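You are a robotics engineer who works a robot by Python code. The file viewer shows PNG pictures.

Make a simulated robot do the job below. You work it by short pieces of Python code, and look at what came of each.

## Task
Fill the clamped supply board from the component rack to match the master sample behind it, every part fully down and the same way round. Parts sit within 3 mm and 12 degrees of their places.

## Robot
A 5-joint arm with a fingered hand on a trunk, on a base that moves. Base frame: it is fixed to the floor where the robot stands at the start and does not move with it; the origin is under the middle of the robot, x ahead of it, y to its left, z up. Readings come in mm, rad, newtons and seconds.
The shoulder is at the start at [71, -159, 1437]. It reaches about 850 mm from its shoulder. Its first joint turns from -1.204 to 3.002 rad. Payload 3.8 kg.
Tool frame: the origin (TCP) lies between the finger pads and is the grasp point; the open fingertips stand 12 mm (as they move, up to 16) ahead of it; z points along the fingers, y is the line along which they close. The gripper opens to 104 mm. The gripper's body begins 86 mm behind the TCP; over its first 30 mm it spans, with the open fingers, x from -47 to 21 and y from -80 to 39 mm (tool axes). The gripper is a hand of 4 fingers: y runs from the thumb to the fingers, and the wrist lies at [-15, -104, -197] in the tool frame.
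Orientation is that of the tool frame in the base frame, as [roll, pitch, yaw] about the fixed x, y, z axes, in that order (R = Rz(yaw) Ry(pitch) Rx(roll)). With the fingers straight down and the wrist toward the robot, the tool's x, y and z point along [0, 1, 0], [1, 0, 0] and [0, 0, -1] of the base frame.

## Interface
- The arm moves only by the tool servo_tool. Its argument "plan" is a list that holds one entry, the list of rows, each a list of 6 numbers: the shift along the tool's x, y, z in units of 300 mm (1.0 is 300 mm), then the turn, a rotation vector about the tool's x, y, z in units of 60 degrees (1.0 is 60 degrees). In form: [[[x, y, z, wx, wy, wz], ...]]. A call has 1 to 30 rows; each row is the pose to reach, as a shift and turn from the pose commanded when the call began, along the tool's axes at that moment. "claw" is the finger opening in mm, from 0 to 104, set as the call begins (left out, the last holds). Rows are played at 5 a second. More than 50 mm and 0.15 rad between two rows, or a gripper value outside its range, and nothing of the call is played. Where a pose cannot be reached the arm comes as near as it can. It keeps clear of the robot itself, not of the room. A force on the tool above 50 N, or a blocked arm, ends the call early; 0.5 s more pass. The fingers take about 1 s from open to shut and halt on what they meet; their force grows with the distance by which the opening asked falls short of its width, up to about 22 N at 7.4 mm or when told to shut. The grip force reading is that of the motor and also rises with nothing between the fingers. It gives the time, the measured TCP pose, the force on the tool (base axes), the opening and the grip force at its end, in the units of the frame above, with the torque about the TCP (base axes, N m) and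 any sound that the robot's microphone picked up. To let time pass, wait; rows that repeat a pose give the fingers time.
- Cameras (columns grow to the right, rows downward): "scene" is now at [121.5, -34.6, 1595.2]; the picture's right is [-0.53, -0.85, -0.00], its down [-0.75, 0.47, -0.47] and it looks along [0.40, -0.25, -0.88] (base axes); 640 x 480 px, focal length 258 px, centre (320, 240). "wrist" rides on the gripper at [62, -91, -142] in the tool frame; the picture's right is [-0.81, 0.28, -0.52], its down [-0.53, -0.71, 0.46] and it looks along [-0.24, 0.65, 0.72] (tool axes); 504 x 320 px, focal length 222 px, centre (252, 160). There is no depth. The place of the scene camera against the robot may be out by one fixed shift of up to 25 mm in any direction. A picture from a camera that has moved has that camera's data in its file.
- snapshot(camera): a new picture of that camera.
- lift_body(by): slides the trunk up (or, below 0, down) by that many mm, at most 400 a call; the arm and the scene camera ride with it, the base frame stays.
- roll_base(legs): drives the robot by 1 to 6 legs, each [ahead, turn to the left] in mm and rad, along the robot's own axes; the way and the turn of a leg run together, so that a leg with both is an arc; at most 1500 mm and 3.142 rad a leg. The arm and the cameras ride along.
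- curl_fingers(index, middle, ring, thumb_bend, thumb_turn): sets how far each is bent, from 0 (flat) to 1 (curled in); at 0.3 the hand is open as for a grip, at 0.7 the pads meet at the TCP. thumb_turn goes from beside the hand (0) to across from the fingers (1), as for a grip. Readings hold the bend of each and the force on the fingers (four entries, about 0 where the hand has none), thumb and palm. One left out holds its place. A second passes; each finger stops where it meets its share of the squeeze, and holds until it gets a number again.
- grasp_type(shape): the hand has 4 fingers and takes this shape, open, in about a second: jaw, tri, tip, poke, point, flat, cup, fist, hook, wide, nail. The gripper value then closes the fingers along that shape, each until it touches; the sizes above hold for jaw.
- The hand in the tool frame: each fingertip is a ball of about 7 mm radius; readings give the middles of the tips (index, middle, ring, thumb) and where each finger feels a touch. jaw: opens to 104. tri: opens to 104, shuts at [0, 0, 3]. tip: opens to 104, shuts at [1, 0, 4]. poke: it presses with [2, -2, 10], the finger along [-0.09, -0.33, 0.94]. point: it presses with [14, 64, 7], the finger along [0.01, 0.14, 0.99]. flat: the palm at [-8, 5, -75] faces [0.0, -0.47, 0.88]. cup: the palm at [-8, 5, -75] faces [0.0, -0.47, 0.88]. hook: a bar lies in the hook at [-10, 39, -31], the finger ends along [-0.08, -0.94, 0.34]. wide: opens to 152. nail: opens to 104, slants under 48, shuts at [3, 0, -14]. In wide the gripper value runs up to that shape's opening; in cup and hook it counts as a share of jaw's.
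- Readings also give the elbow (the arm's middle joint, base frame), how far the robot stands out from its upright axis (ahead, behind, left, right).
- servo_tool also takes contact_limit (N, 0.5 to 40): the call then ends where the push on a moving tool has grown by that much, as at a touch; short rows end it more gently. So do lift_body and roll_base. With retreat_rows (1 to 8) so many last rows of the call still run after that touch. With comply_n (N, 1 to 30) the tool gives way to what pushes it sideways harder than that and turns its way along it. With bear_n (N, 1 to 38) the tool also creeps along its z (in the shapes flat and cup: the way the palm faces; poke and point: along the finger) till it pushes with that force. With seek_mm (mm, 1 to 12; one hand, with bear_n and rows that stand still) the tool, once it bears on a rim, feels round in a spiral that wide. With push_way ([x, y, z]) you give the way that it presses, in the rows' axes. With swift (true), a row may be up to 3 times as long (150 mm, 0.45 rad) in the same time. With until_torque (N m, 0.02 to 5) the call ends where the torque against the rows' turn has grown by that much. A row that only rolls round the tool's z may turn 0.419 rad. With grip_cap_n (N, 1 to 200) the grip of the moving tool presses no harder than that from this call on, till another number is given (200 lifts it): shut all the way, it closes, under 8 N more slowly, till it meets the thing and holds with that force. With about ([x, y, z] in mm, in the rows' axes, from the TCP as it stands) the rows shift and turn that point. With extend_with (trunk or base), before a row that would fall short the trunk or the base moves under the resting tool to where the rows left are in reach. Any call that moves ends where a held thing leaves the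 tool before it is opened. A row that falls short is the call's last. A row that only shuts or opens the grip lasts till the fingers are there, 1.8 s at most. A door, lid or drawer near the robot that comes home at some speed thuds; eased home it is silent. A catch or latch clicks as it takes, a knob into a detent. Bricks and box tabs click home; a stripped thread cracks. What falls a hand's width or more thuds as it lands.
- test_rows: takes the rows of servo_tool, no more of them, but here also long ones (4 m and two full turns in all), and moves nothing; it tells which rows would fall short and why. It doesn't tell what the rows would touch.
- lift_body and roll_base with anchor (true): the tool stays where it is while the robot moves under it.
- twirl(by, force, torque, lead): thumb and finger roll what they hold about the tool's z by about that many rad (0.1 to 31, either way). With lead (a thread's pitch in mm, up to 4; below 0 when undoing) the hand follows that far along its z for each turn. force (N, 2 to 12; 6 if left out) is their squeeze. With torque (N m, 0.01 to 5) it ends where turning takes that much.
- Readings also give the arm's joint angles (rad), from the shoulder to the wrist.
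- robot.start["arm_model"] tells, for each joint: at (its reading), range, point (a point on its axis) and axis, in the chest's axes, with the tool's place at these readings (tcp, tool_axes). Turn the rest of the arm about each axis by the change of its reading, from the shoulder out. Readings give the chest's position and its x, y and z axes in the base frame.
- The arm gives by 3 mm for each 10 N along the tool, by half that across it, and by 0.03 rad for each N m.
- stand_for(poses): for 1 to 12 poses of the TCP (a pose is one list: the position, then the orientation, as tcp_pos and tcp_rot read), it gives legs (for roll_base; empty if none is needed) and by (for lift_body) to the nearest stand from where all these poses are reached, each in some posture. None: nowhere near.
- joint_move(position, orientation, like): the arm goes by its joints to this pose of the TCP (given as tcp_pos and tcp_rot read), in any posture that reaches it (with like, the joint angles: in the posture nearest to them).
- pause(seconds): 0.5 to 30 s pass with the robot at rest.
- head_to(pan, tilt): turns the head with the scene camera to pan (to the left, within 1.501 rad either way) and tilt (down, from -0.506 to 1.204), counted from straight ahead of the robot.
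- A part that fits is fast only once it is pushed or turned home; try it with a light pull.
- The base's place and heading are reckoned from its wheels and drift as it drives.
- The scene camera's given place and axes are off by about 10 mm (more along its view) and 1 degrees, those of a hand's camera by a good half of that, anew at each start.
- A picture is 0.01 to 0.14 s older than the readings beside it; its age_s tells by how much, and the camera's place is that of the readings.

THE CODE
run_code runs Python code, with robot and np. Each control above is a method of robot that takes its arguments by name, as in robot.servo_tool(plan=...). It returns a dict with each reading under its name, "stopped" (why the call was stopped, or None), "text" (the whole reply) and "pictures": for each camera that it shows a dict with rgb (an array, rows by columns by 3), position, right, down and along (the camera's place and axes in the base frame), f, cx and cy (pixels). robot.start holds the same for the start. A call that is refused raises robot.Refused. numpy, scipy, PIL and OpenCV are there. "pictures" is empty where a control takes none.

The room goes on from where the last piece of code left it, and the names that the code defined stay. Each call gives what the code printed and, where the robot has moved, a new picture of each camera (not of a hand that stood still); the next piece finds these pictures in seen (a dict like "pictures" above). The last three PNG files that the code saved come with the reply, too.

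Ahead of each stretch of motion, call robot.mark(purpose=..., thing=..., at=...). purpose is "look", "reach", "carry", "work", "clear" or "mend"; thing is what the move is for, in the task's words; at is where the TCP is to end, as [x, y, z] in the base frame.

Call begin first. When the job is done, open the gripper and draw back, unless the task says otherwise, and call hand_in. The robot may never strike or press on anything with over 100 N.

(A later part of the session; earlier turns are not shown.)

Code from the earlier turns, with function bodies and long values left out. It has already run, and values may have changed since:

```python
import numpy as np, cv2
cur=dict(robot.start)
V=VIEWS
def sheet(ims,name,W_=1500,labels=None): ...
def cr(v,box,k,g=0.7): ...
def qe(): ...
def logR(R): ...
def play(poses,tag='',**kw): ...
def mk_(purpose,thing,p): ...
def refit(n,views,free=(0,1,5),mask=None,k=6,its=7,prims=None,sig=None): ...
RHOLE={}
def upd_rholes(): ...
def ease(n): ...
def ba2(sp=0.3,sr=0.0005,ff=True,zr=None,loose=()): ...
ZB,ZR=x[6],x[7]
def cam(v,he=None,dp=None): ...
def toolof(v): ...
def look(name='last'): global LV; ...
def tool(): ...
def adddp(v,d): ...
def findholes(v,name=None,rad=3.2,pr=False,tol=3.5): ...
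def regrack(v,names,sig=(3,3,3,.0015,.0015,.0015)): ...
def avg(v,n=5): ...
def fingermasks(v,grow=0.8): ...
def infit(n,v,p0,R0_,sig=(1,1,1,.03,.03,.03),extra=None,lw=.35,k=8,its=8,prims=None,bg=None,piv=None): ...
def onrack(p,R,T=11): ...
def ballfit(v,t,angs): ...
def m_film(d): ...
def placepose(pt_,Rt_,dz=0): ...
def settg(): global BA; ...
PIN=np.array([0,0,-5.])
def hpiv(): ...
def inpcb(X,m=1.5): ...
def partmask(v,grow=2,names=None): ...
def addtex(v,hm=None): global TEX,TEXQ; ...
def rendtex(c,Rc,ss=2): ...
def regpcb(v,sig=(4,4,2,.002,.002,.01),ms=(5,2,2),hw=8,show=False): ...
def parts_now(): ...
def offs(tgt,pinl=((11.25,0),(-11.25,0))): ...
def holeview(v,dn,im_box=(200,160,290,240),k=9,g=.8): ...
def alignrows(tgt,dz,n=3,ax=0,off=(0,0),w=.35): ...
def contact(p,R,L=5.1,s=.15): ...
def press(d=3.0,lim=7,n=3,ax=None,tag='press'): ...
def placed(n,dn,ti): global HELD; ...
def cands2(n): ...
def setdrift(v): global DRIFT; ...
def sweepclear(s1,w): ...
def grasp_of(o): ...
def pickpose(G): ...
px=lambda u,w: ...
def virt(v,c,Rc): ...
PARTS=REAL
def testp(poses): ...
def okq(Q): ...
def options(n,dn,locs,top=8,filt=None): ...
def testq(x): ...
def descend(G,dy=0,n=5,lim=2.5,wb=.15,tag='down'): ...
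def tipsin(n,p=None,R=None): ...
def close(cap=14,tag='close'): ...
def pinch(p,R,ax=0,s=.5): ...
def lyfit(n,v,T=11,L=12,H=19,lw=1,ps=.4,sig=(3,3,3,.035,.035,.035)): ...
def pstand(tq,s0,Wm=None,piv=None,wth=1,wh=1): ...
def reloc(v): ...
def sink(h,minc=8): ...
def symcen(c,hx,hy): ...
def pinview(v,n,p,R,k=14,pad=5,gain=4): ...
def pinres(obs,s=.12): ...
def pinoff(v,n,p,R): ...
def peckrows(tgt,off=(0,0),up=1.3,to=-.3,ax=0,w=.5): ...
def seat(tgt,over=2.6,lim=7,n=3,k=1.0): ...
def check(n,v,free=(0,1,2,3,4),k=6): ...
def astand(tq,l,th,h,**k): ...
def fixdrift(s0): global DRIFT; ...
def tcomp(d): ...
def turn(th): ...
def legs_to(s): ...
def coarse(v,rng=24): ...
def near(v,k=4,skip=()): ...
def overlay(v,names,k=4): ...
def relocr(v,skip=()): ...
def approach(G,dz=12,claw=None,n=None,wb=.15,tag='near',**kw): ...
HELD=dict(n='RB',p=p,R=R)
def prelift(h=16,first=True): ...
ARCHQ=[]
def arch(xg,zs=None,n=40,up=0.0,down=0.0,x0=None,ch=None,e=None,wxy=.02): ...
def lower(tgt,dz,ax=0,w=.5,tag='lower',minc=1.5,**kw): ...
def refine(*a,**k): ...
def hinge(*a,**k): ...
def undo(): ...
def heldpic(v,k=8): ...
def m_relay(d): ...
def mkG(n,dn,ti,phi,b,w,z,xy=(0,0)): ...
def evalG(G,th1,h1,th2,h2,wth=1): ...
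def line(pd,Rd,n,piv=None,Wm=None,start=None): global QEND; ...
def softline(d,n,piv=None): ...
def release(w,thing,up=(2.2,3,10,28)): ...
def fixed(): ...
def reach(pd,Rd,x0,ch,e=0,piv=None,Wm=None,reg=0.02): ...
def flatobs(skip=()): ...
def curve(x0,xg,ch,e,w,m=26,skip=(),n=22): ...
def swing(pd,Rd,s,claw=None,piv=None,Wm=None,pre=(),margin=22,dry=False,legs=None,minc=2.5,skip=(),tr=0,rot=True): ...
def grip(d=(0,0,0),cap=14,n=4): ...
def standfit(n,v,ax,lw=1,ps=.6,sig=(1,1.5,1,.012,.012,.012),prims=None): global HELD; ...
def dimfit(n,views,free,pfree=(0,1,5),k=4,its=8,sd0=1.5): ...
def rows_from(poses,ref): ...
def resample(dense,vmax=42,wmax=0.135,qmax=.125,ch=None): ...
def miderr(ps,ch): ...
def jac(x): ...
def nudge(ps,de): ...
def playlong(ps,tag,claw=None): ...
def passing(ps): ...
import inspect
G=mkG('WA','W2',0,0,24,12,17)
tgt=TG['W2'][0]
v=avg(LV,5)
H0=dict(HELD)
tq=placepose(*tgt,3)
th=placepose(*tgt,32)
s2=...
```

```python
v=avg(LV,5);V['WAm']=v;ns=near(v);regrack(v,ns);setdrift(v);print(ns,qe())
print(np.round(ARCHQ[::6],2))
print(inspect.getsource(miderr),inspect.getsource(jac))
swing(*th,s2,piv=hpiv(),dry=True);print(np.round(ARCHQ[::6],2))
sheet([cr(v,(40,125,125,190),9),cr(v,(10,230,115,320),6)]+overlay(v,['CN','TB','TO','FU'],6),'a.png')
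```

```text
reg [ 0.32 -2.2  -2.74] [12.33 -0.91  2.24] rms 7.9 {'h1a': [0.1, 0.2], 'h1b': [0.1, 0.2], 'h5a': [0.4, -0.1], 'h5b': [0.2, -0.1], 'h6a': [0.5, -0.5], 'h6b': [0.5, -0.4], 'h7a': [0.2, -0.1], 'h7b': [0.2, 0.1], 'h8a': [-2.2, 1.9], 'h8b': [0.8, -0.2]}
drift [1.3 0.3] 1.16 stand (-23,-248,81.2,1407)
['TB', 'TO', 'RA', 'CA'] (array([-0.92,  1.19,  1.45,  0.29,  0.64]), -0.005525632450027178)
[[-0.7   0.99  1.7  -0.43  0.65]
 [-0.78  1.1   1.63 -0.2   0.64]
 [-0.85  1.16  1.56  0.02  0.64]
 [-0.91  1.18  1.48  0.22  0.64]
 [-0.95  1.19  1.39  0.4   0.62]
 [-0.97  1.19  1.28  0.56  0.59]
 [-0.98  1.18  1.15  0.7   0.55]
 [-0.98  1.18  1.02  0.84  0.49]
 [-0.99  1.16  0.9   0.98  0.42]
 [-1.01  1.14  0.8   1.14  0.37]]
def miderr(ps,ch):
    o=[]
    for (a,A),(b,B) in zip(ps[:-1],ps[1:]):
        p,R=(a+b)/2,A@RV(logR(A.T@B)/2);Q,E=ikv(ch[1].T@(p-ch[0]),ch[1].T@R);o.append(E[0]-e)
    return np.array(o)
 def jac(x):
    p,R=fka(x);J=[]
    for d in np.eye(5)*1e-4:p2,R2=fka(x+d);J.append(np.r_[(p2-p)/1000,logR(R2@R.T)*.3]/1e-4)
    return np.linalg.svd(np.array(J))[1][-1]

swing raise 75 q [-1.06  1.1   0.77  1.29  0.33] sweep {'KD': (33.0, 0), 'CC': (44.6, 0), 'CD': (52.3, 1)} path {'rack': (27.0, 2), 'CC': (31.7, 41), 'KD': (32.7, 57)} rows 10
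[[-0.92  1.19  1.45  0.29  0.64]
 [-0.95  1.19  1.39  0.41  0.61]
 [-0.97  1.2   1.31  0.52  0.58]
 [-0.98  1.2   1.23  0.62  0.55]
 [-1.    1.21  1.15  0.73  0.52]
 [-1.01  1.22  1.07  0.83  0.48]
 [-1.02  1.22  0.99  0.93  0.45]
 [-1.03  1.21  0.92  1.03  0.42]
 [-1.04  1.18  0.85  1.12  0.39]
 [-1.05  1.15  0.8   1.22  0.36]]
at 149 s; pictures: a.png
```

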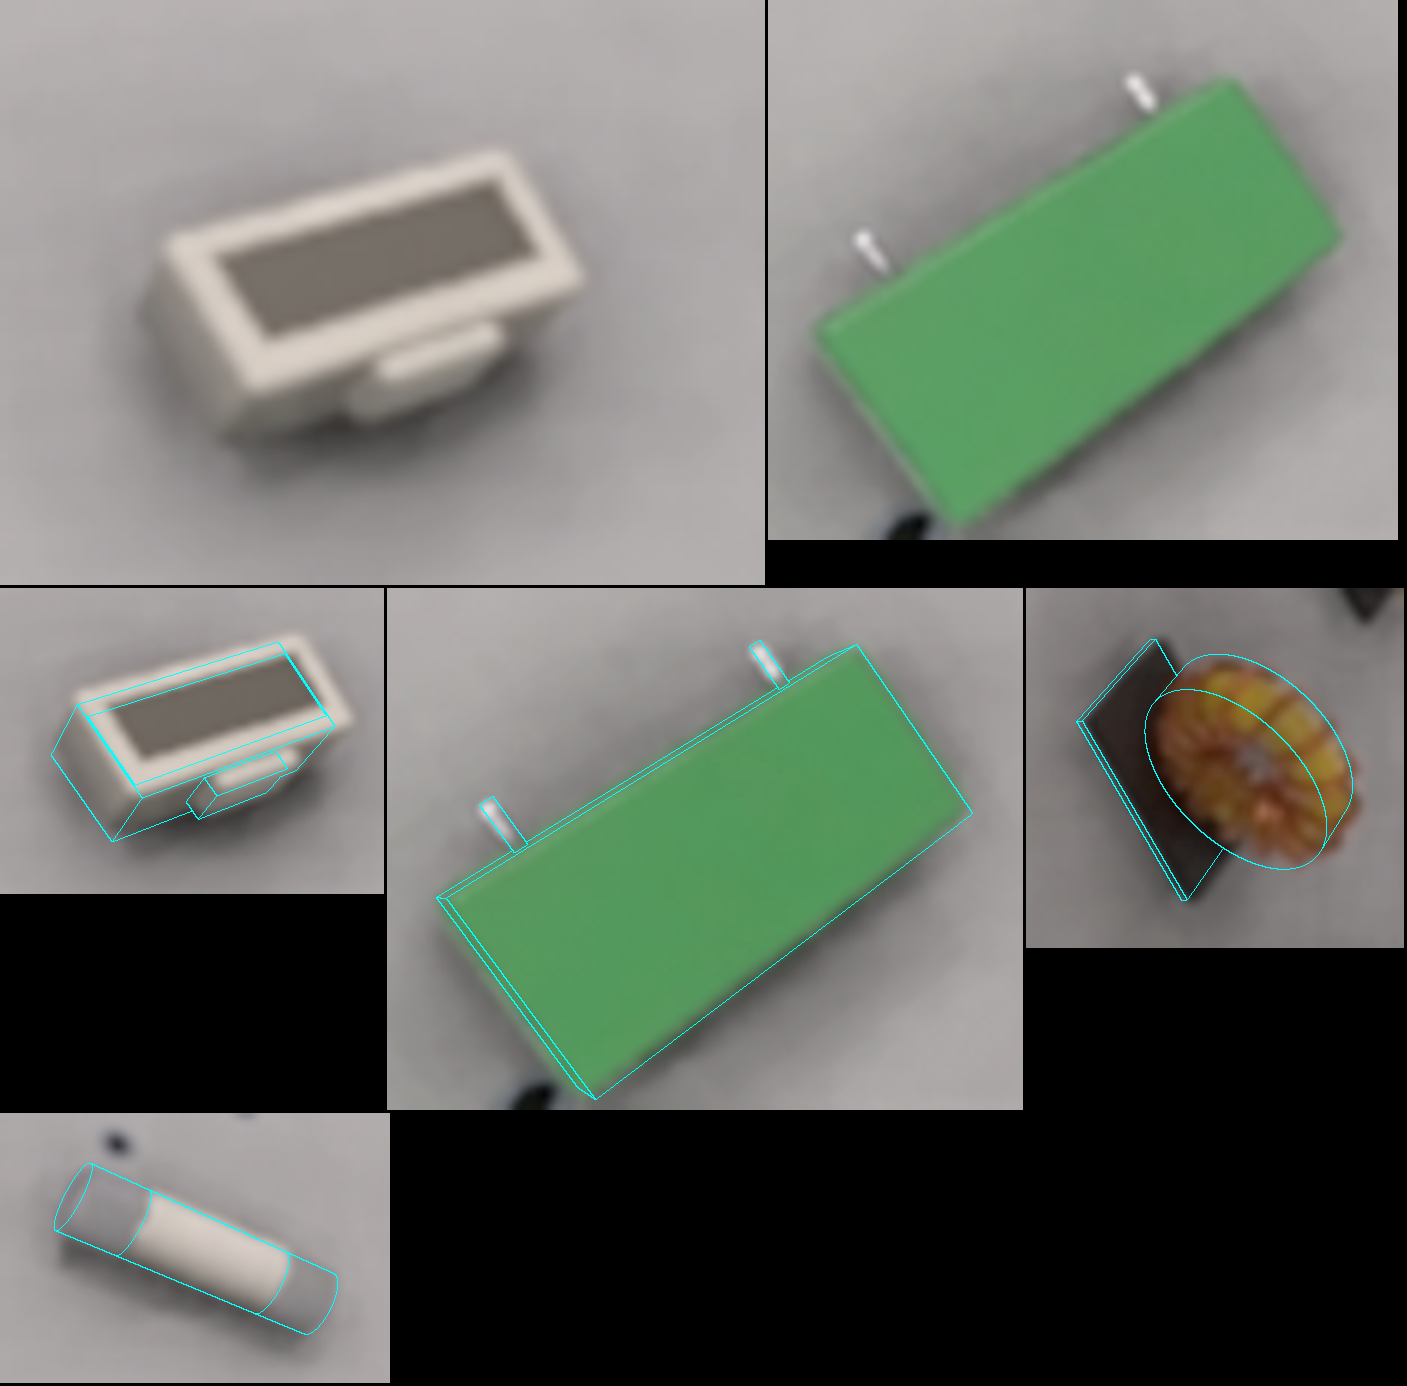

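```python
del RHOLE['h8a'],RHOLE['h8b']
v=avg(look(),4);regrack(v,ns);setdrift(v);V['WAm']=v
_res=resample
def resample(dense,vmax=42,wmax=0.135,qmax=.11,ch=None):return _res(dense,vmax,wmax,qmax,ch)
swing(*th,s2,piv=hpiv())
v=avg(LV,4);reloc(v);V['WAp0']=v;offs(tgt,((3.75,0),(-3.75,0)));print(cur['finger forces'],cur['fingertips'])
sheet([holeview(v,'W2',(130,130,300,280),5),heldpic(v)],'a.png')
```

```text
reg [ 1.8   3.13 -1.06] [-2.78  7.2  -1.82] rms 5.2 {'h1a': [0.1, 0.3], 'h1b': [0.1, 0.3], 'h5a': [-0.0, 0.2], 'h5b': [-0.1, 0.2], 'h6a': [0.1, 0.0], 'h6b': [0.1, 0.1], 'h7a': [0.1, 0.0], 'h7b': [0.2, 0.1]}
drift [2.9 3.5] 1.08 stand (-21,-245,81.2,1407)
swing raise 75 q [-1.05  1.1   0.75  1.31  0.34] sweep {'KD': (33.1, 3), 'CC': (43.3, 0), 'CD': (51.5, 1)} path {'rack': (26.0, 3), 'CC': (32.2, 42), 'KD': (32.8, 57)} rows 11
[swing] t 151.6 rows 11 stop None tcp [ 574.3 -276.1  927.5] err [ 2.1  0.2 -0.3] [ 0.1 -0.6 -0.2] F [-0.1, 0.0, -0.7] w 10.1 g 14.2 h 1406.7 {'touch': [[2.4, 5.5, 4.7], None, None, [2.7, -8.4, 2.5]], "joints allow a turn about the tool's z of": [0.0, 0.0]}
turn -37.0 None stand (-21,-245,42.5,1407) wanted 44.1
regpcb [-1.96 -0.17 -0.35] [ 2.1 -0.3  0.5] n 194 res 0.07
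drift [3.7 2.8] 0.41 stand (-23,-245,42.5,1407)
leads vs holes (part axes) [[-15.42, 8.24, 100.59], [-15.24, 7.02, 99.48]] tilt/yaw [13.8 -7.4 10.4]
[12.9, 0.0, 0.0, 0.0, 12.9, 0.0] [[3.1, 10.4, 4.6], [-9.1, -2.8, -59.5], [-24.5, -4.6, -65.9], [2.3, -12.3, 1.8]]
at 154 s; pictures: scene, wrist, a.png
```

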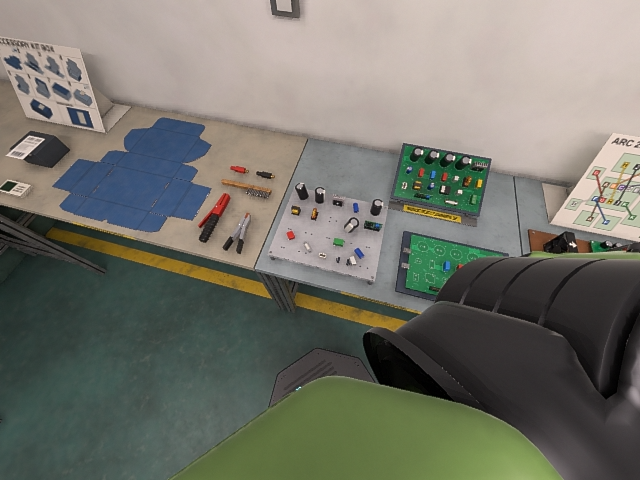

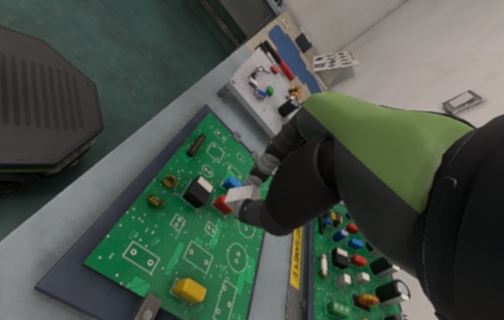

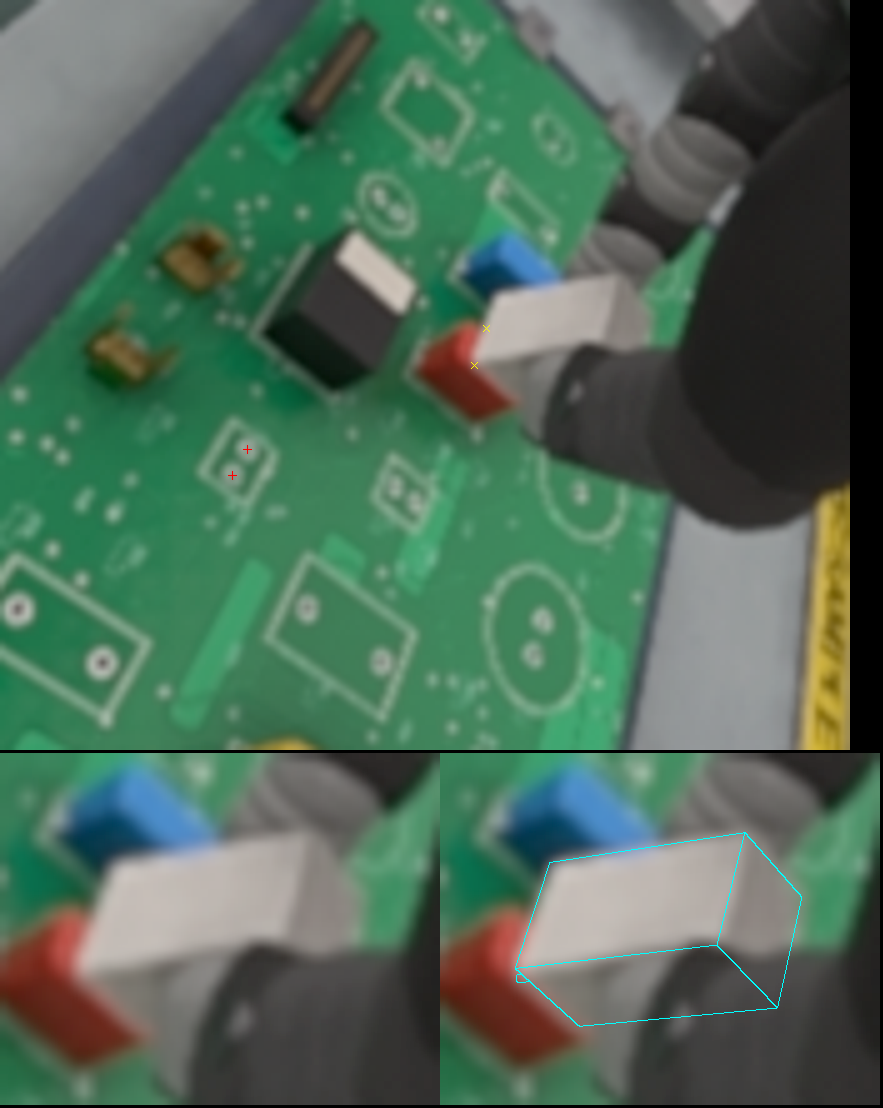

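```python
W2P=((3.75,0),(-3.75,0))
im=refine(v,s=.7,ax=0,use_pins=False,sr=.03,ps=.25);print((HELD['p']+HELD['R']@[0,0,-5]).round(2),np.degrees(logR(G['Rg']@HELD['R'])).round(1))
r=lower(tgt,10);v=avg(LV,5);regpcb(v);setdrift(v);V['WAp']=v;offs(tgt,W2P);print(cur['fingertips'])
sheet([holeview(v,'W2',(195,165,275,235),9),im,heldpic(v)],'a.png')
```

```text
pins [] WA infit [-0.29 -0.05  0.46  0.24 -0.08  0.39] sd [0.12 0.17 0.26 0.67 0.46 0.67] rms 7.4
[11.29 -0.53 25.37] [2.9 2.3 3.7]
residual turn [ 1.1 -0.2  0.1]
{'pcb': (5.0, 5), 'RL': (14.3, 5), 'table': (15.0, 5)}
[lower] t 156.0 rows 6 stop None tcp [ 423.9 -621.8  833. ] err [-1.9  0.8  0.3] [-0.1  0.1  0. ] F [-0.2, 0.5, -0.5] w 10.1 g 13.9 h 1406.7 {'touch': [[2.8, 6.1, 3.6], None, None, [1.9, -7.8, 3.5]], "joints allow a turn about the tool's z of": [0.0, 0.0]}
regpcb [ 0.89 -0.8   0.56] [ 0.9 -0.1  1.6] n 148 res 0.11
drift [2.6 1.5] 0.49 stand (-24,-247,42.6,1407)
leads vs holes (part axes) [[0.24, 1.18, 5.91], [0.24, 1.15, 5.89]] tilt/yaw [ 1.2 -0.2  0.2]
[[3.1, 10.4, 4.6], [-9.1, -2.8, -59.5], [-24.5, -4.6, -65.9], [1.6, -13.3, 3.0]]
at 156 s; pictures: scene, wrist, a.png
```

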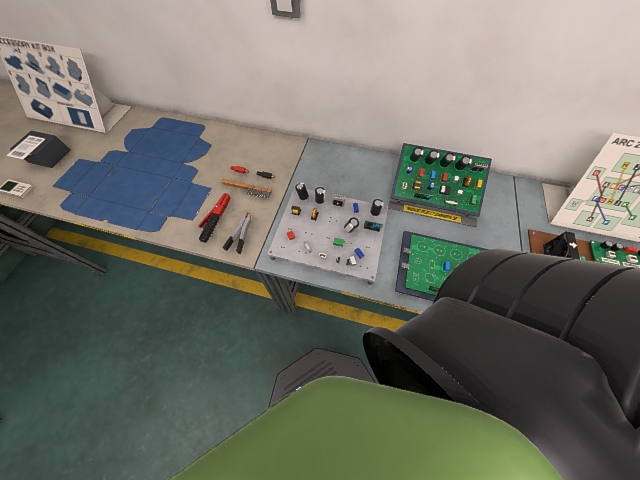

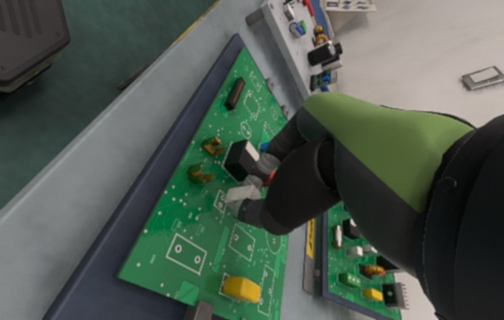

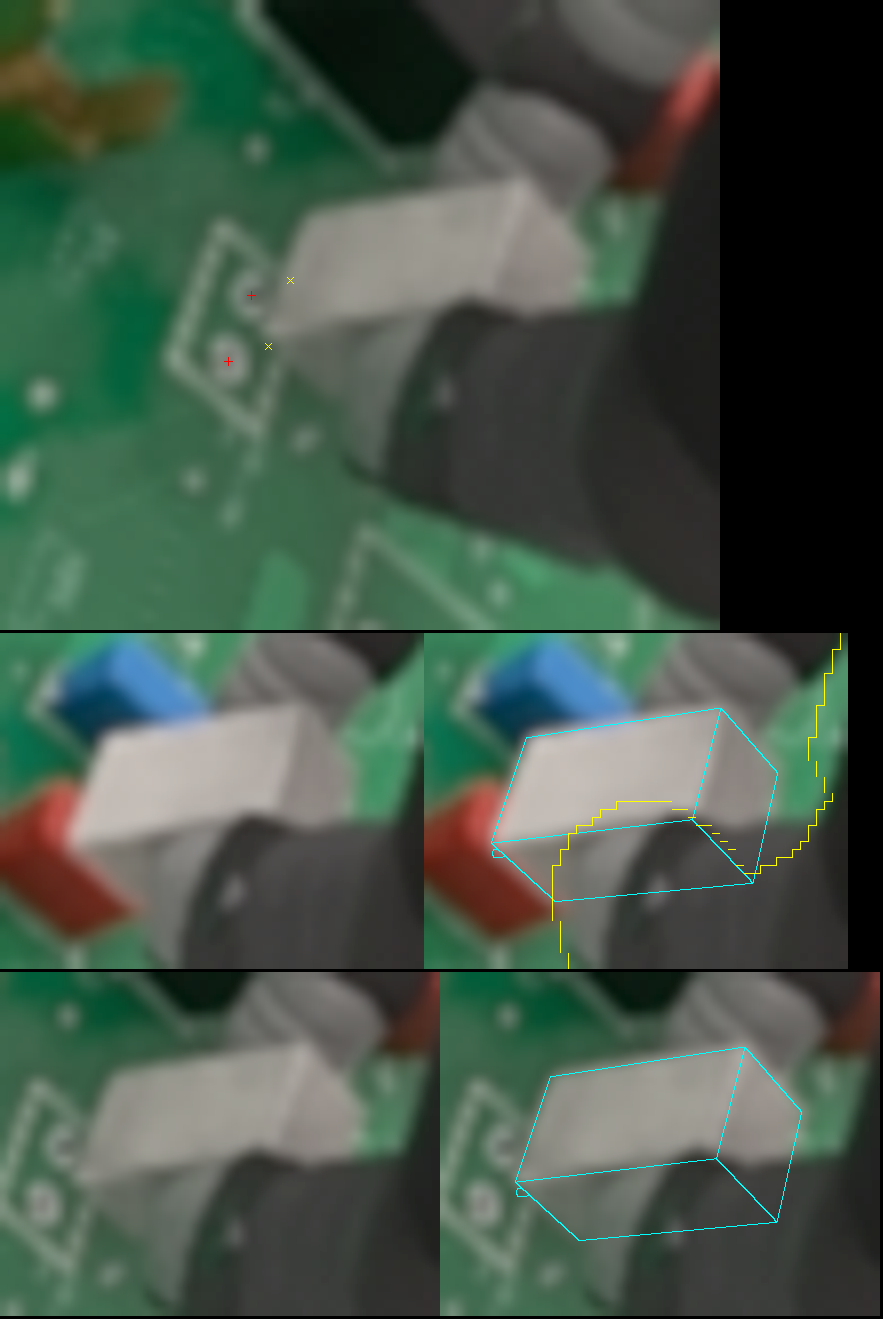

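```python
r=play(peckrows(tgt,up=1.8,ax=0,w=.5),'peck',contact_limit=3);v=avg(LV,4);regpcb(v);offs(tgt,W2P);print(cur['finger forces'])
sheet([holeview(v,'W2',(195,165,275,235),9),heldpic(v)],'a.png')
```

```text
residual turn [-1.8  0.4 -0.2]
[peck] t 157.6 rows 5 stop None tcp [ 424.7 -622.8  822.3] err [ 0.2 -0.6 -0.1] [-0.2 -0.2 -0. ] F [1.1, 1.2, 0.7] w 10.1 g 13.9 h 1406.7 {'touch': [[2.4, 6.2, 4.4], None, None, [2.2, -7.8, 2.6]], "joints allow a turn about the tool's z of": [0.0, 0.0]}
regpcb [ 0.59  0.94 -0.26] [ 1.9  0.5 -1.6] n 127 res 0.1
leads vs holes (part axes) [[0.38, -0.96, -5.56], [0.38, -0.91, -5.5]] tilt/yaw [-1.9  0.4 -0.3]
[12.9, 0.0, 0.0, 0.0, 12.2, 0.0]
at 158 s; pictures: scene, wrist, a.png
```

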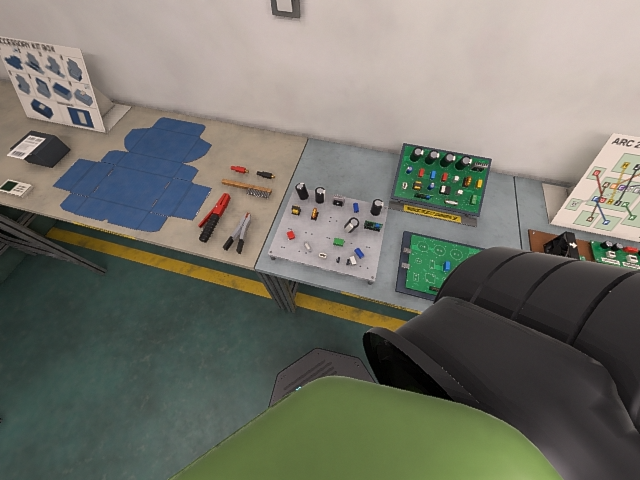

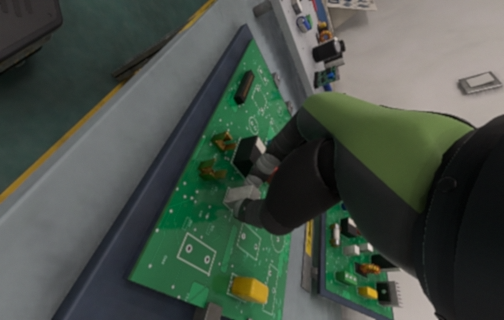

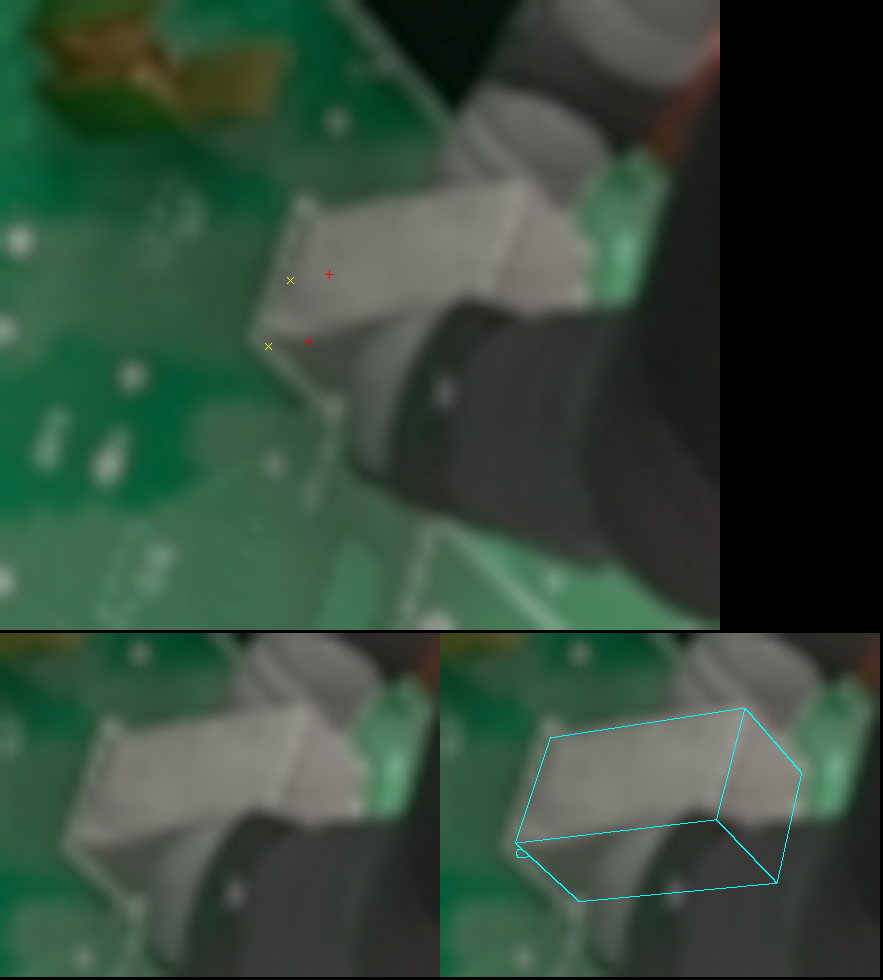

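```python
mk_('work','white capacitor',tool()[0]-[0,0,2]);r=press(3.5,7);v=avg(LV,3);regpcb(v);offs(tgt,W2P);im=heldpic(v)
assert r['contact_force'][2]>3
placed('WA','W2',0);release(20,'white capacitor');v=avg(LV,4);regpcb(v);setdrift(v);V['WAc']=v
sheet([im]+check('WA',v,k=8),'a.png');addtex(v)
```

```text
[press] t 159.2 rows 3 stop stopped in row 3: the force on the tool changed by as much as was asked; the commanded pose now lies on the row's line, as far along as the tool got tcp [ 424.9 -623.2  821.7] err [-0.1 -1.3  3.1] [ 0.  -0.1  0.4] F [1.0, 1.1, 7.2] w 10.1 g 13.5 h 1406.8 {'touch': [[2.9, 6.5, 3.9], None, None, [1.5, -7.1, 1.9]], "joints allow a turn about the tool's z of": [0.0, 0.0], 'stopped in row 3': "the force on the tool changed by as much as was asked; the commanded pose now lies on the row's line, as far along as the tool got"}
regpcb [ 0.87  0.9  -0.8 ] [ 0.8 -0.4 -2.3] n 130 res 0.11
leads vs holes (part axes) [[-0.15, -2.11, -6.59], [-0.15, -2.08, -6.53]] tilt/yaw [-2.9  0.5 -0.2]
[release] t 160.4 rows 4 stop None tcp [ 424.1 -625.4  848.8] err [-2.3 -2.8 -0.4] [ 0.3  0.5 -0.2] F [-0.5, 0.7, 0.6] w 22.8 g 0.1 h 1406.6 {"joints allow a turn about the tool's z of": [0.0, 0.0]}
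regpcb [0.78 0.94 0.17] [ 1.4  0.3 -1.1] n 166 res 0.08
drift [4.8 2.9] 0.36 stand (-23,-246,42.5,1407)
WA refit [ 0.77 -0.25  2.3   3.05 -6.29] sd [0.24 0.19 0.25 0.39 0.54] rms 6.5
at 160 s; pictures: scene, wrist, a.png
```

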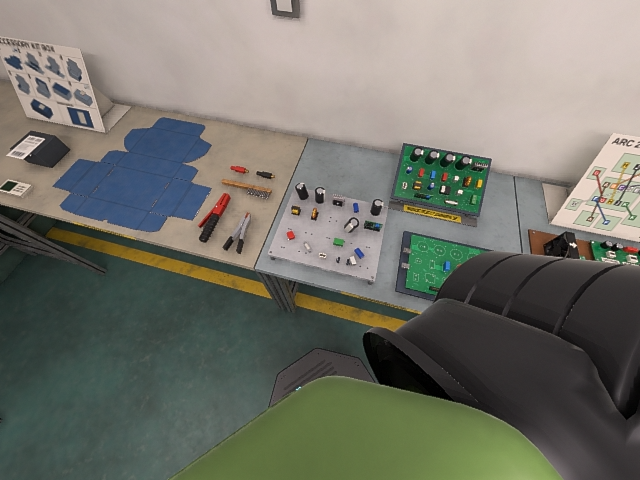

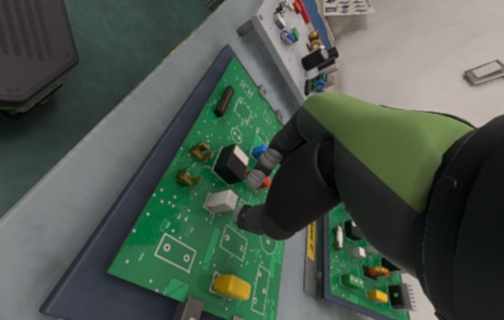

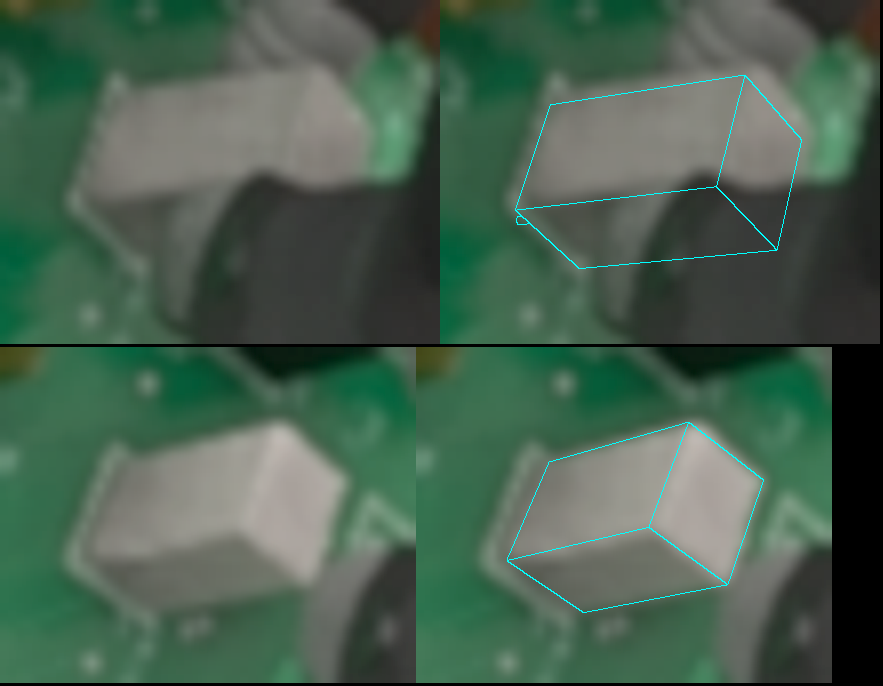

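```python
ims=overlay(v,['WA','RL','FY'],9);p,R,i2=refit('WA',[v],free=(0,1,5),k=9);sheet([cr(v,(195,180,250,225),12,.8)]+ims+i2,'a.png')
```

```text
WA refit [ 0.3  -0.26  3.09] sd [0.1  0.09 0.93] rms 6.9
at 160 s; pictures: a.png
```

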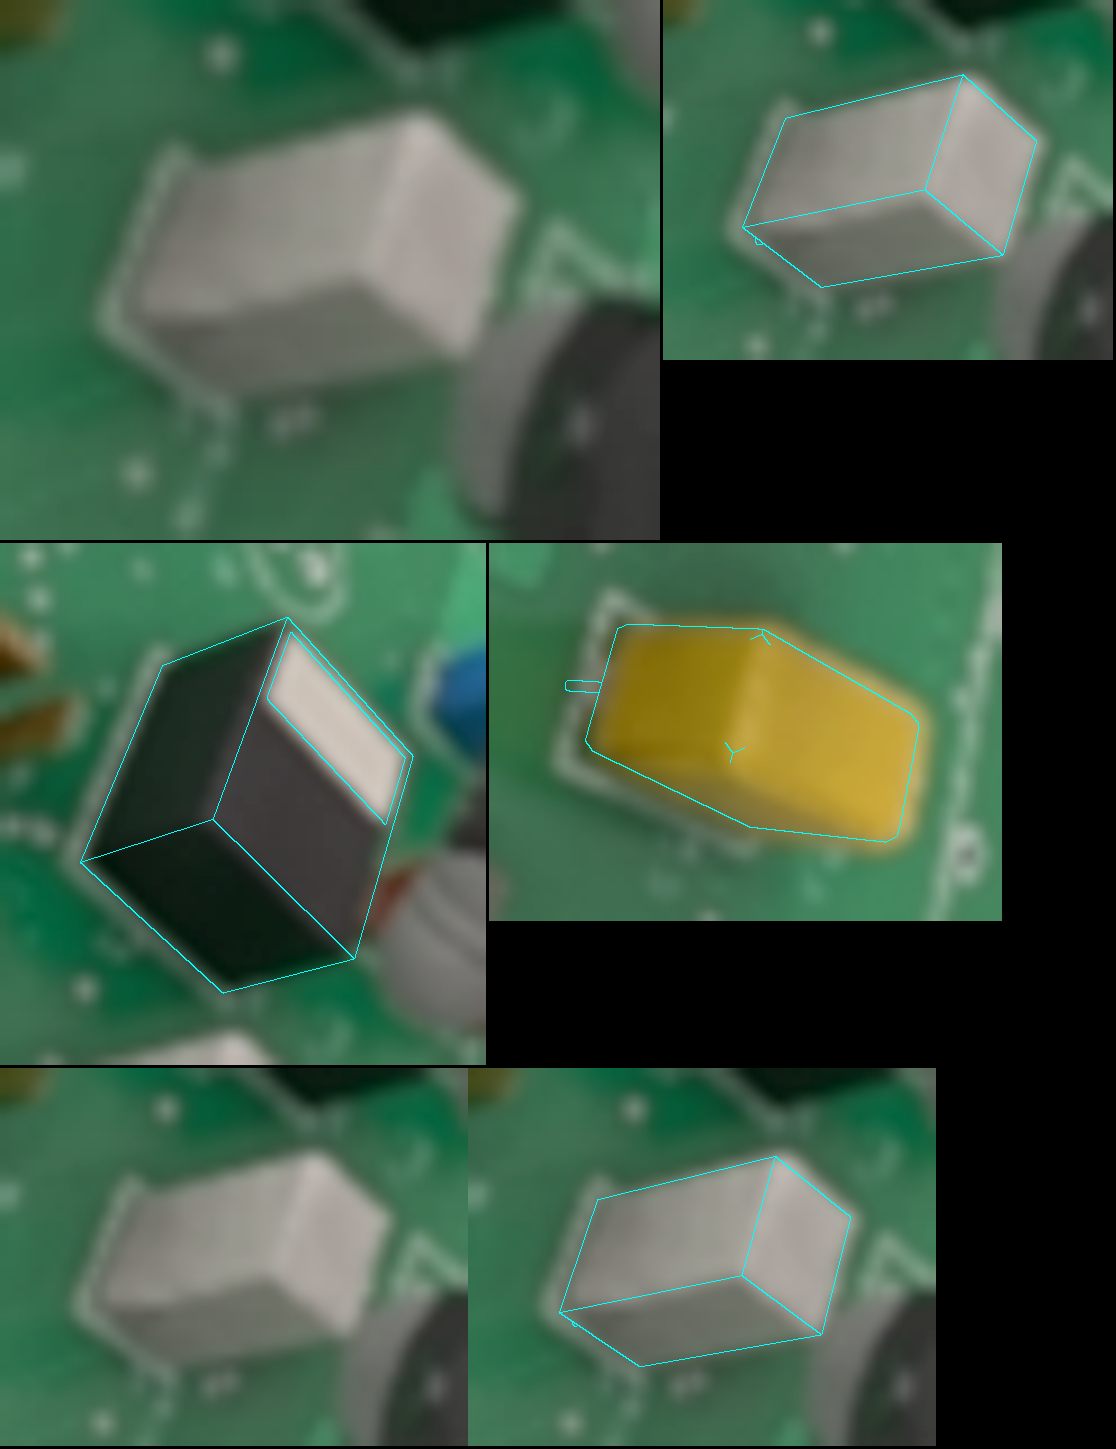

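```python
print([ (c.round(1).tolist(),round(phi),b,w) for c,phi,b,g,w in cands2('RA')])
print([ (c.round(1).tolist(),round(phi),b,w) for c,phi,b,g,w in cands2('E1')][:6])
p,R,ims=refit('RA',[V['WAh'],V['WAd'],V['WAl']]);PARTS['RA'].update(p=p,R=R)
up=PARTS['RA']['R'].T@[0,0,1];print(up)
for b in (42,45,48):
    G=mkG('RA','R1',0,0,b,26,12.5,xy=(0,3.8*np.sign(up[1])));s1,s2=evalG(G,75,1372,75,1372)
```

```text
[([0.0, 3.5, 12.5], 180, -40, 26), ([0.0, 3.5, 12.5], 180, -45, 26), ([0.0, 3.5, 12.5], 0, 45, 26), ([0.0, 3.5, 12.5], 0, 50, 26)]
[([0.9, 0.5, 22.5], 120, -40, 16), ([0.9, 0.5, 22.5], 120, -45, 16), ([0.9, 0.5, 22.5], -60, 45, 16), ([0.9, 0.5, 22.5], -60, 50, 16)]
RA refit [ 0.2  -0.22  0.68] sd [0.05 0.04 0.17] rms 5.4
[0. 1. 0.]
b 42 {'rack': 1, 'TO': 0} {'pcb': 5}
stand (-23,-246,75.5,1368) [-0.61  0.85  1.33  0.3   1.89] [ 0. -0. -0.] elbow [ 379. -384. 1167.]
stand (-23,-246,70.9,1358) [-1.05  0.86  1.68 -1.34  1.68] [-0.  0. -0.] elbow [ 344. -488. 1222.]
b 45 {'rack': 1, 'TO': 4} {'pcb': 5}
stand (-23,-246,75.5,1369) [-0.62  0.87  1.38  0.23  1.88] [ 0. -0. -0.] elbow [ 382. -386. 1172.]
stand (-23,-246,75.2,1366) [-1.05  0.79  1.61 -1.35  1.67] [ 0.  0. -0.] elbow [ 344. -468. 1221.]
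b 48 {'rack': 1} {'pcb': 5}
stand (-23,-246,75.5,1369) [-0.64  0.88  1.42  0.15  1.86] [ 0. -0. -0.] elbow [ 386. -388. 1178.]
stand (-23,-246,75.4,1362) [-1.02  0.78  1.6  -1.4   1.62] [ 0.  0. -0.] elbow [ 343. -465. 1211.]
at 160 s; pictures: none, as the robot has not moved
```

```python
G=mkG('RA','R1',0,0,48,26,12.5,xy=(0,3.9));s1,s2=evalG(G,75.5,1366,75.5,1366);tp=pickpose(G)
mk_('reach','red film capacitor',tp[0]);swing(tp[0]+[0,0,25],tp[1],s1,claw=38)
v=avg(LV,3);ns=relocr(v);V['RAh']=v
p,R,ims=refit('RA',[v]);sheet([cr(v,(130,40,400,300),3)]+ims+overlay(v,ns),'a.png')
```

```text
b 48 {'rack': 2} {'pcb': 5}
stand (-23,-246,75.3,1367) [-0.64  0.89  1.43  0.15  1.86] [-0.  0.  0.] elbow [ 386. -389. 1177.]
stand (-23,-246,75.6,1363) [-1.02  0.78  1.6  -1.4   1.62] [ 0.  0. -0.] elbow [ 343. -464. 1212.]
swing raise 15 q [-0.75  1.08  1.53  0.15  2.05] sweep {'CC': (24.3, 15), 'KD': (38.6, 5), 'CD': (49.9, 11)} path {'WA': (24.5, 0), 'RL': (25.7, 0), 'RB': (27.7, 19)} rows 15
nudged -0.008 [1 1 1 1 1 0 0]
[swing] t 164.0 rows 15 stop None tcp [ 525.3 -349.3  915. ] err [-0.4  0.1 -2. ] [-0.4 -0.2 -0.2] F [0.1, 0.8, -0.5] w 38.4 g 0.0 h 1406.6 {"joints allow a turn about the tool's z of": [0.0, 0.0]}
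turn 32.8 None stand (-23,-246,74.4,1407) wanted 75.3
coarse 6.0 [0.5 1.5] 0.0
drift [2.6 4.8] 0.95 stand (-23,-244,74.5,1407)
[]
reg [-0.24  0.53  0.01] [-0.04  0.02  0.55] rms 3.6 {'h5a': [0.0, 0.0], 'h5b': [-0.0, -0.0], 'h6a': [-0.0, 0.0], 'h6b': [0.0, -0.0], 'h7a': [0.0, 0.0]}
drift [2.3 5.1] 0.98 stand (-23,-244,74.5,1407)
<string>:119: RuntimeWarning: divide by zero encountered in scalar divide
RA refit [0. 0. 0.] sd [ 4.85  4.85 11.36] rms 0.0
at 166 s; pictures: scene, wrist, a.png
```

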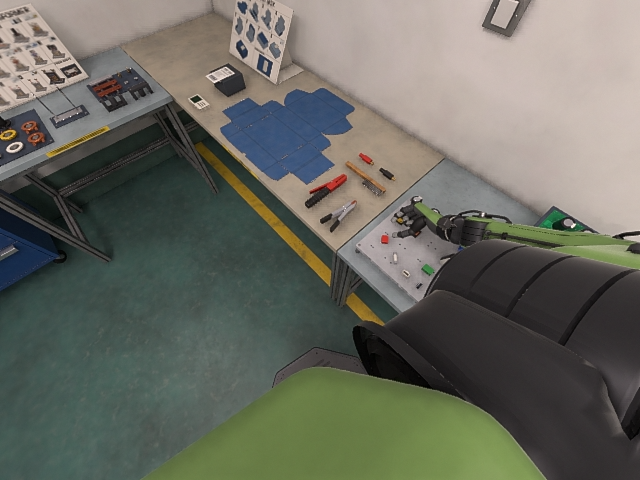

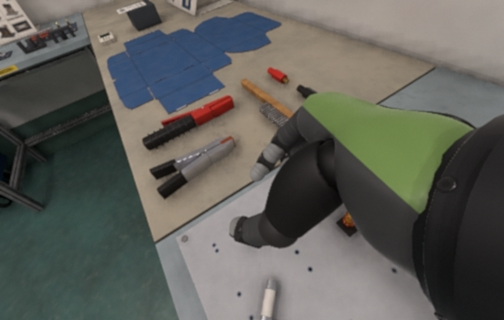

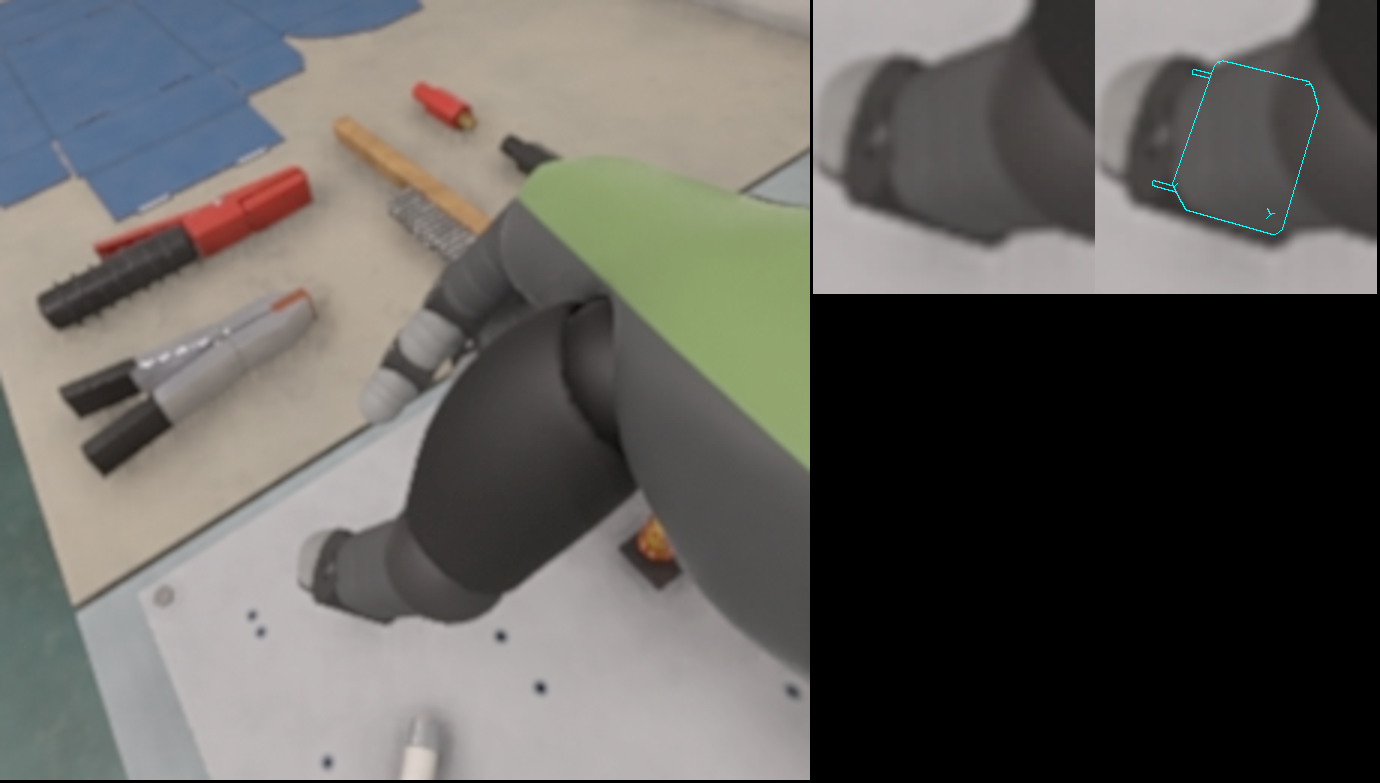

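```python
s=pstand(tp,(74.5,1367),wth=300);sink(s[3]);approach(G,dz=13)
v=avg(LV,4);regrack(v,near(v));setdrift(v);p,R,ims=refit('RA',[v]);tipsin('RA');V['RAd']=v
sheet([cr(v,(180,130,330,280),5)]+ims,'a.png')
```

```text
stand (-23,-244,74.5,1357) [-0.65  0.91  1.46  0.13  1.87] [ 0. -0. -0.]
sink -49 {'RA': (19.7, 11), 'TO': (27.6, 11), 'TR': (27.7, 11)}
lift -49.4 None stand (-24,-244,74.5,1356) tcp [496.8 -41.7 865.4]
left over [ 1.  -8.9  0.2] {'RA': (10.0, 2), 'rack': (15.1, 2), 'FU': (23.3, 2)}
[near] t 168.5 rows 3 stop None tcp [493.7 -34.8 851.2] err [-0.1  0.5 -0.1] [-0.1 -0.1  0.1] F [-0.2, 0.0, 0.0] w 38.4 g 0.1 h 1355.9 {"joints allow a turn about the tool's z of": [0.0, 0.0]}
reg [ 0.16 -0.75 -0.58] [ 0.48  1.35 -0.46] rms 4.8 {'h5b': [0.1, 0.0], 'h6a': [0.0, -0.0], 'h6b': [0.1, -0.1], 'h7a': [-0.0, 0.0]}
drift [2.2 3.6] 1.03 stand (-23,-245,74.5,1356)
RA refit [-0.19  0.44  0.14] sd [0.11 0.13 0.41] rms 4.9
tips in part [[26.2, 15.3, 12.2], [-25.8, 16.5, 13.8]] above rack [np.float64(20.8), np.float64(22.0)] [0.0, 0.0, 0.1, 0.1, 0.0, 0.0]
at 168 s; pictures: scene, wrist, a.png
```

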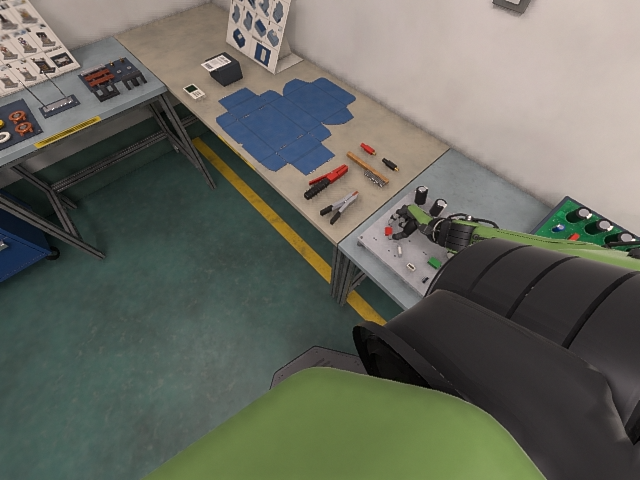

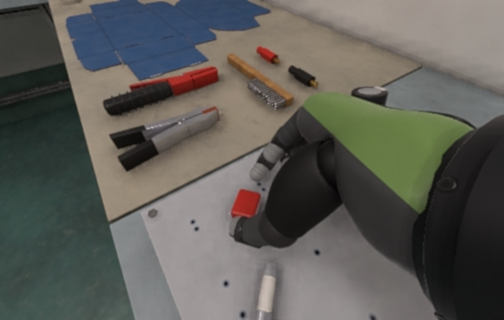

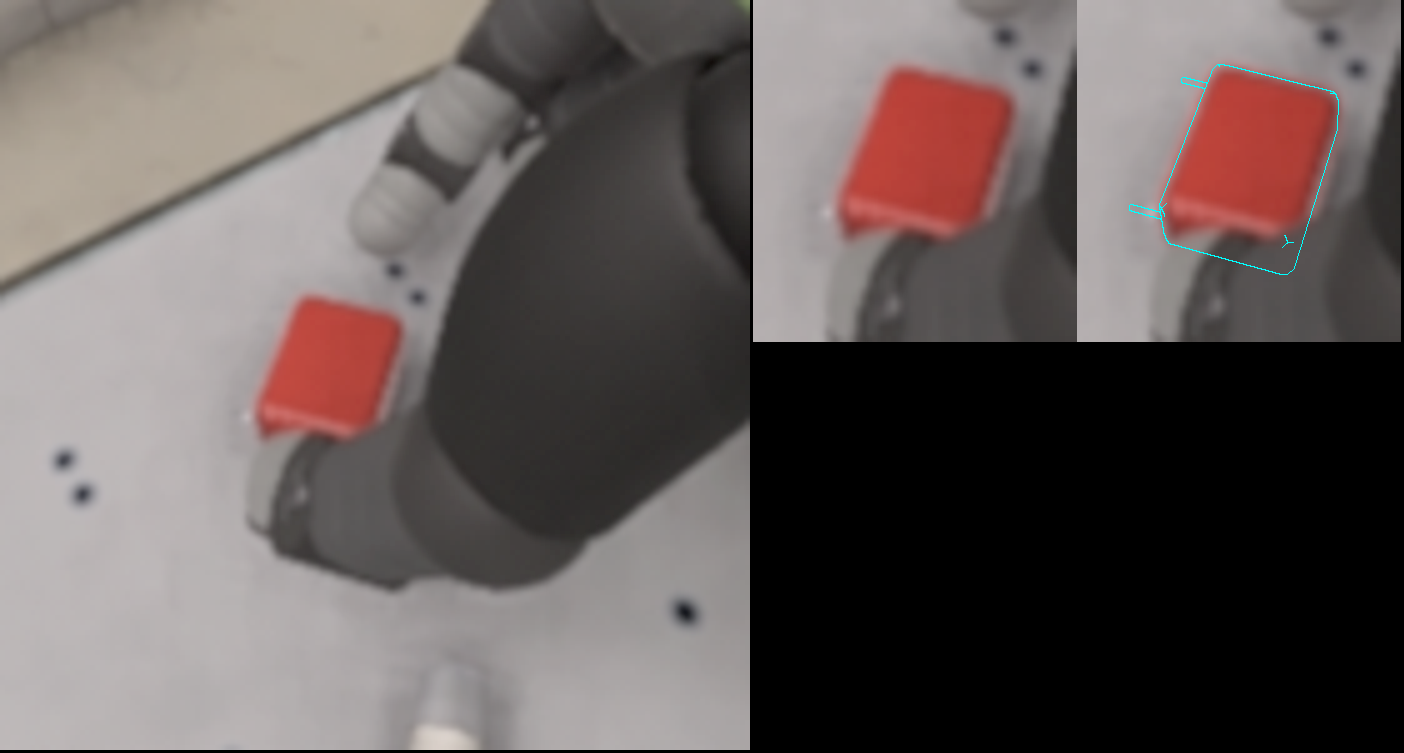

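```python
PARTS['RA'].update(p=(p+PARTS['RA']['p'])/2)
r=descend(G,n=4);tipsin('RA');assert r['stopped'] is None
grip();v=avg(LV,4);regrack(v,near(v,skip=('RA',)));V['RAg']=v;p,R,im=lyfit('RA',v);sheet([cr(v,(180,130,330,280),5),im],'a.png')
```

```text
turn left over (tool axes) [ 0.2 -0.1  0. ] {'rack': (1.6, 3), 'RA': (5.4, 3), 'TO': (8.5, 3)}
[down] t 170.3 rows 4 stop None tcp [494.4 -34.8 838.3] err [0.4 0.7 0.4] [-0.1 -0.1 -0. ] F [0.2, -0.3, 0.5] w 38.6 g 0.1 h 1355.6 {'touch': [None, None, None, [-4.8, -29.1, 11.6]], "joints allow a turn about the tool's z of": [0.0, -0.175]}
tips in part [[27.2, 3.8, 11.9], [-24.8, 4.1, 13.2]] above rack [np.float64(9.4), np.float64(9.6)] [0.0, 0.0, 0.0, 0.1, 0.3, 0.0]
[close] t 172.4 rows 4 stop None tcp [494.2 -34.6 838.2] err [-0.1  0.2 -0.1] [ 0. -0. -0.] F [0.8, 0.2, 0.7] w 24.5 g 6.1 h 1355.6 {'mean force': [0.15, -0.06, 0.1], 'touch': [[0.6, 12.6, 4.5], None, None, [-0.2, -15.0, 1.7]], "joints allow a turn about the tool's z of": [0.0, -0.175]}
[5.3, 0.0, 0.0, 0.1, 5.3, 0.1] [[-0.1, 15.4, 3.7], [0.3, -21.0, 2.2]]
reg [-0.55  0.21  0.1 ] [ 0.21 -0.01 -0.95] rms 5.9 {'h1a': [0.0, -0.0], 'h5b': [0.0, 0.0], 'h6a': [-0.0, 0.0], 'h6b': [0.0, -0.0], 'h7a': [-0.0, 0.0]}
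RA infit [ 0.11 -0.93 -0.03  0.51 -1.5  -0.11] sd [0.11 0.2  0.21 0.82 0.73 0.48] rms 5.0
rack, pinch [-0.1  -0.23  0.31  0.36]
tips in part [[17.7, 3.8, 11.8], [-18.7, 5.1, 12.3]] above rack [np.float64(9.4), np.float64(10.8)] [5.3, 0.0, 0.0, 0.1, 5.3, 0.1]
at 172 s; pictures: scene, wrist, a.png
```

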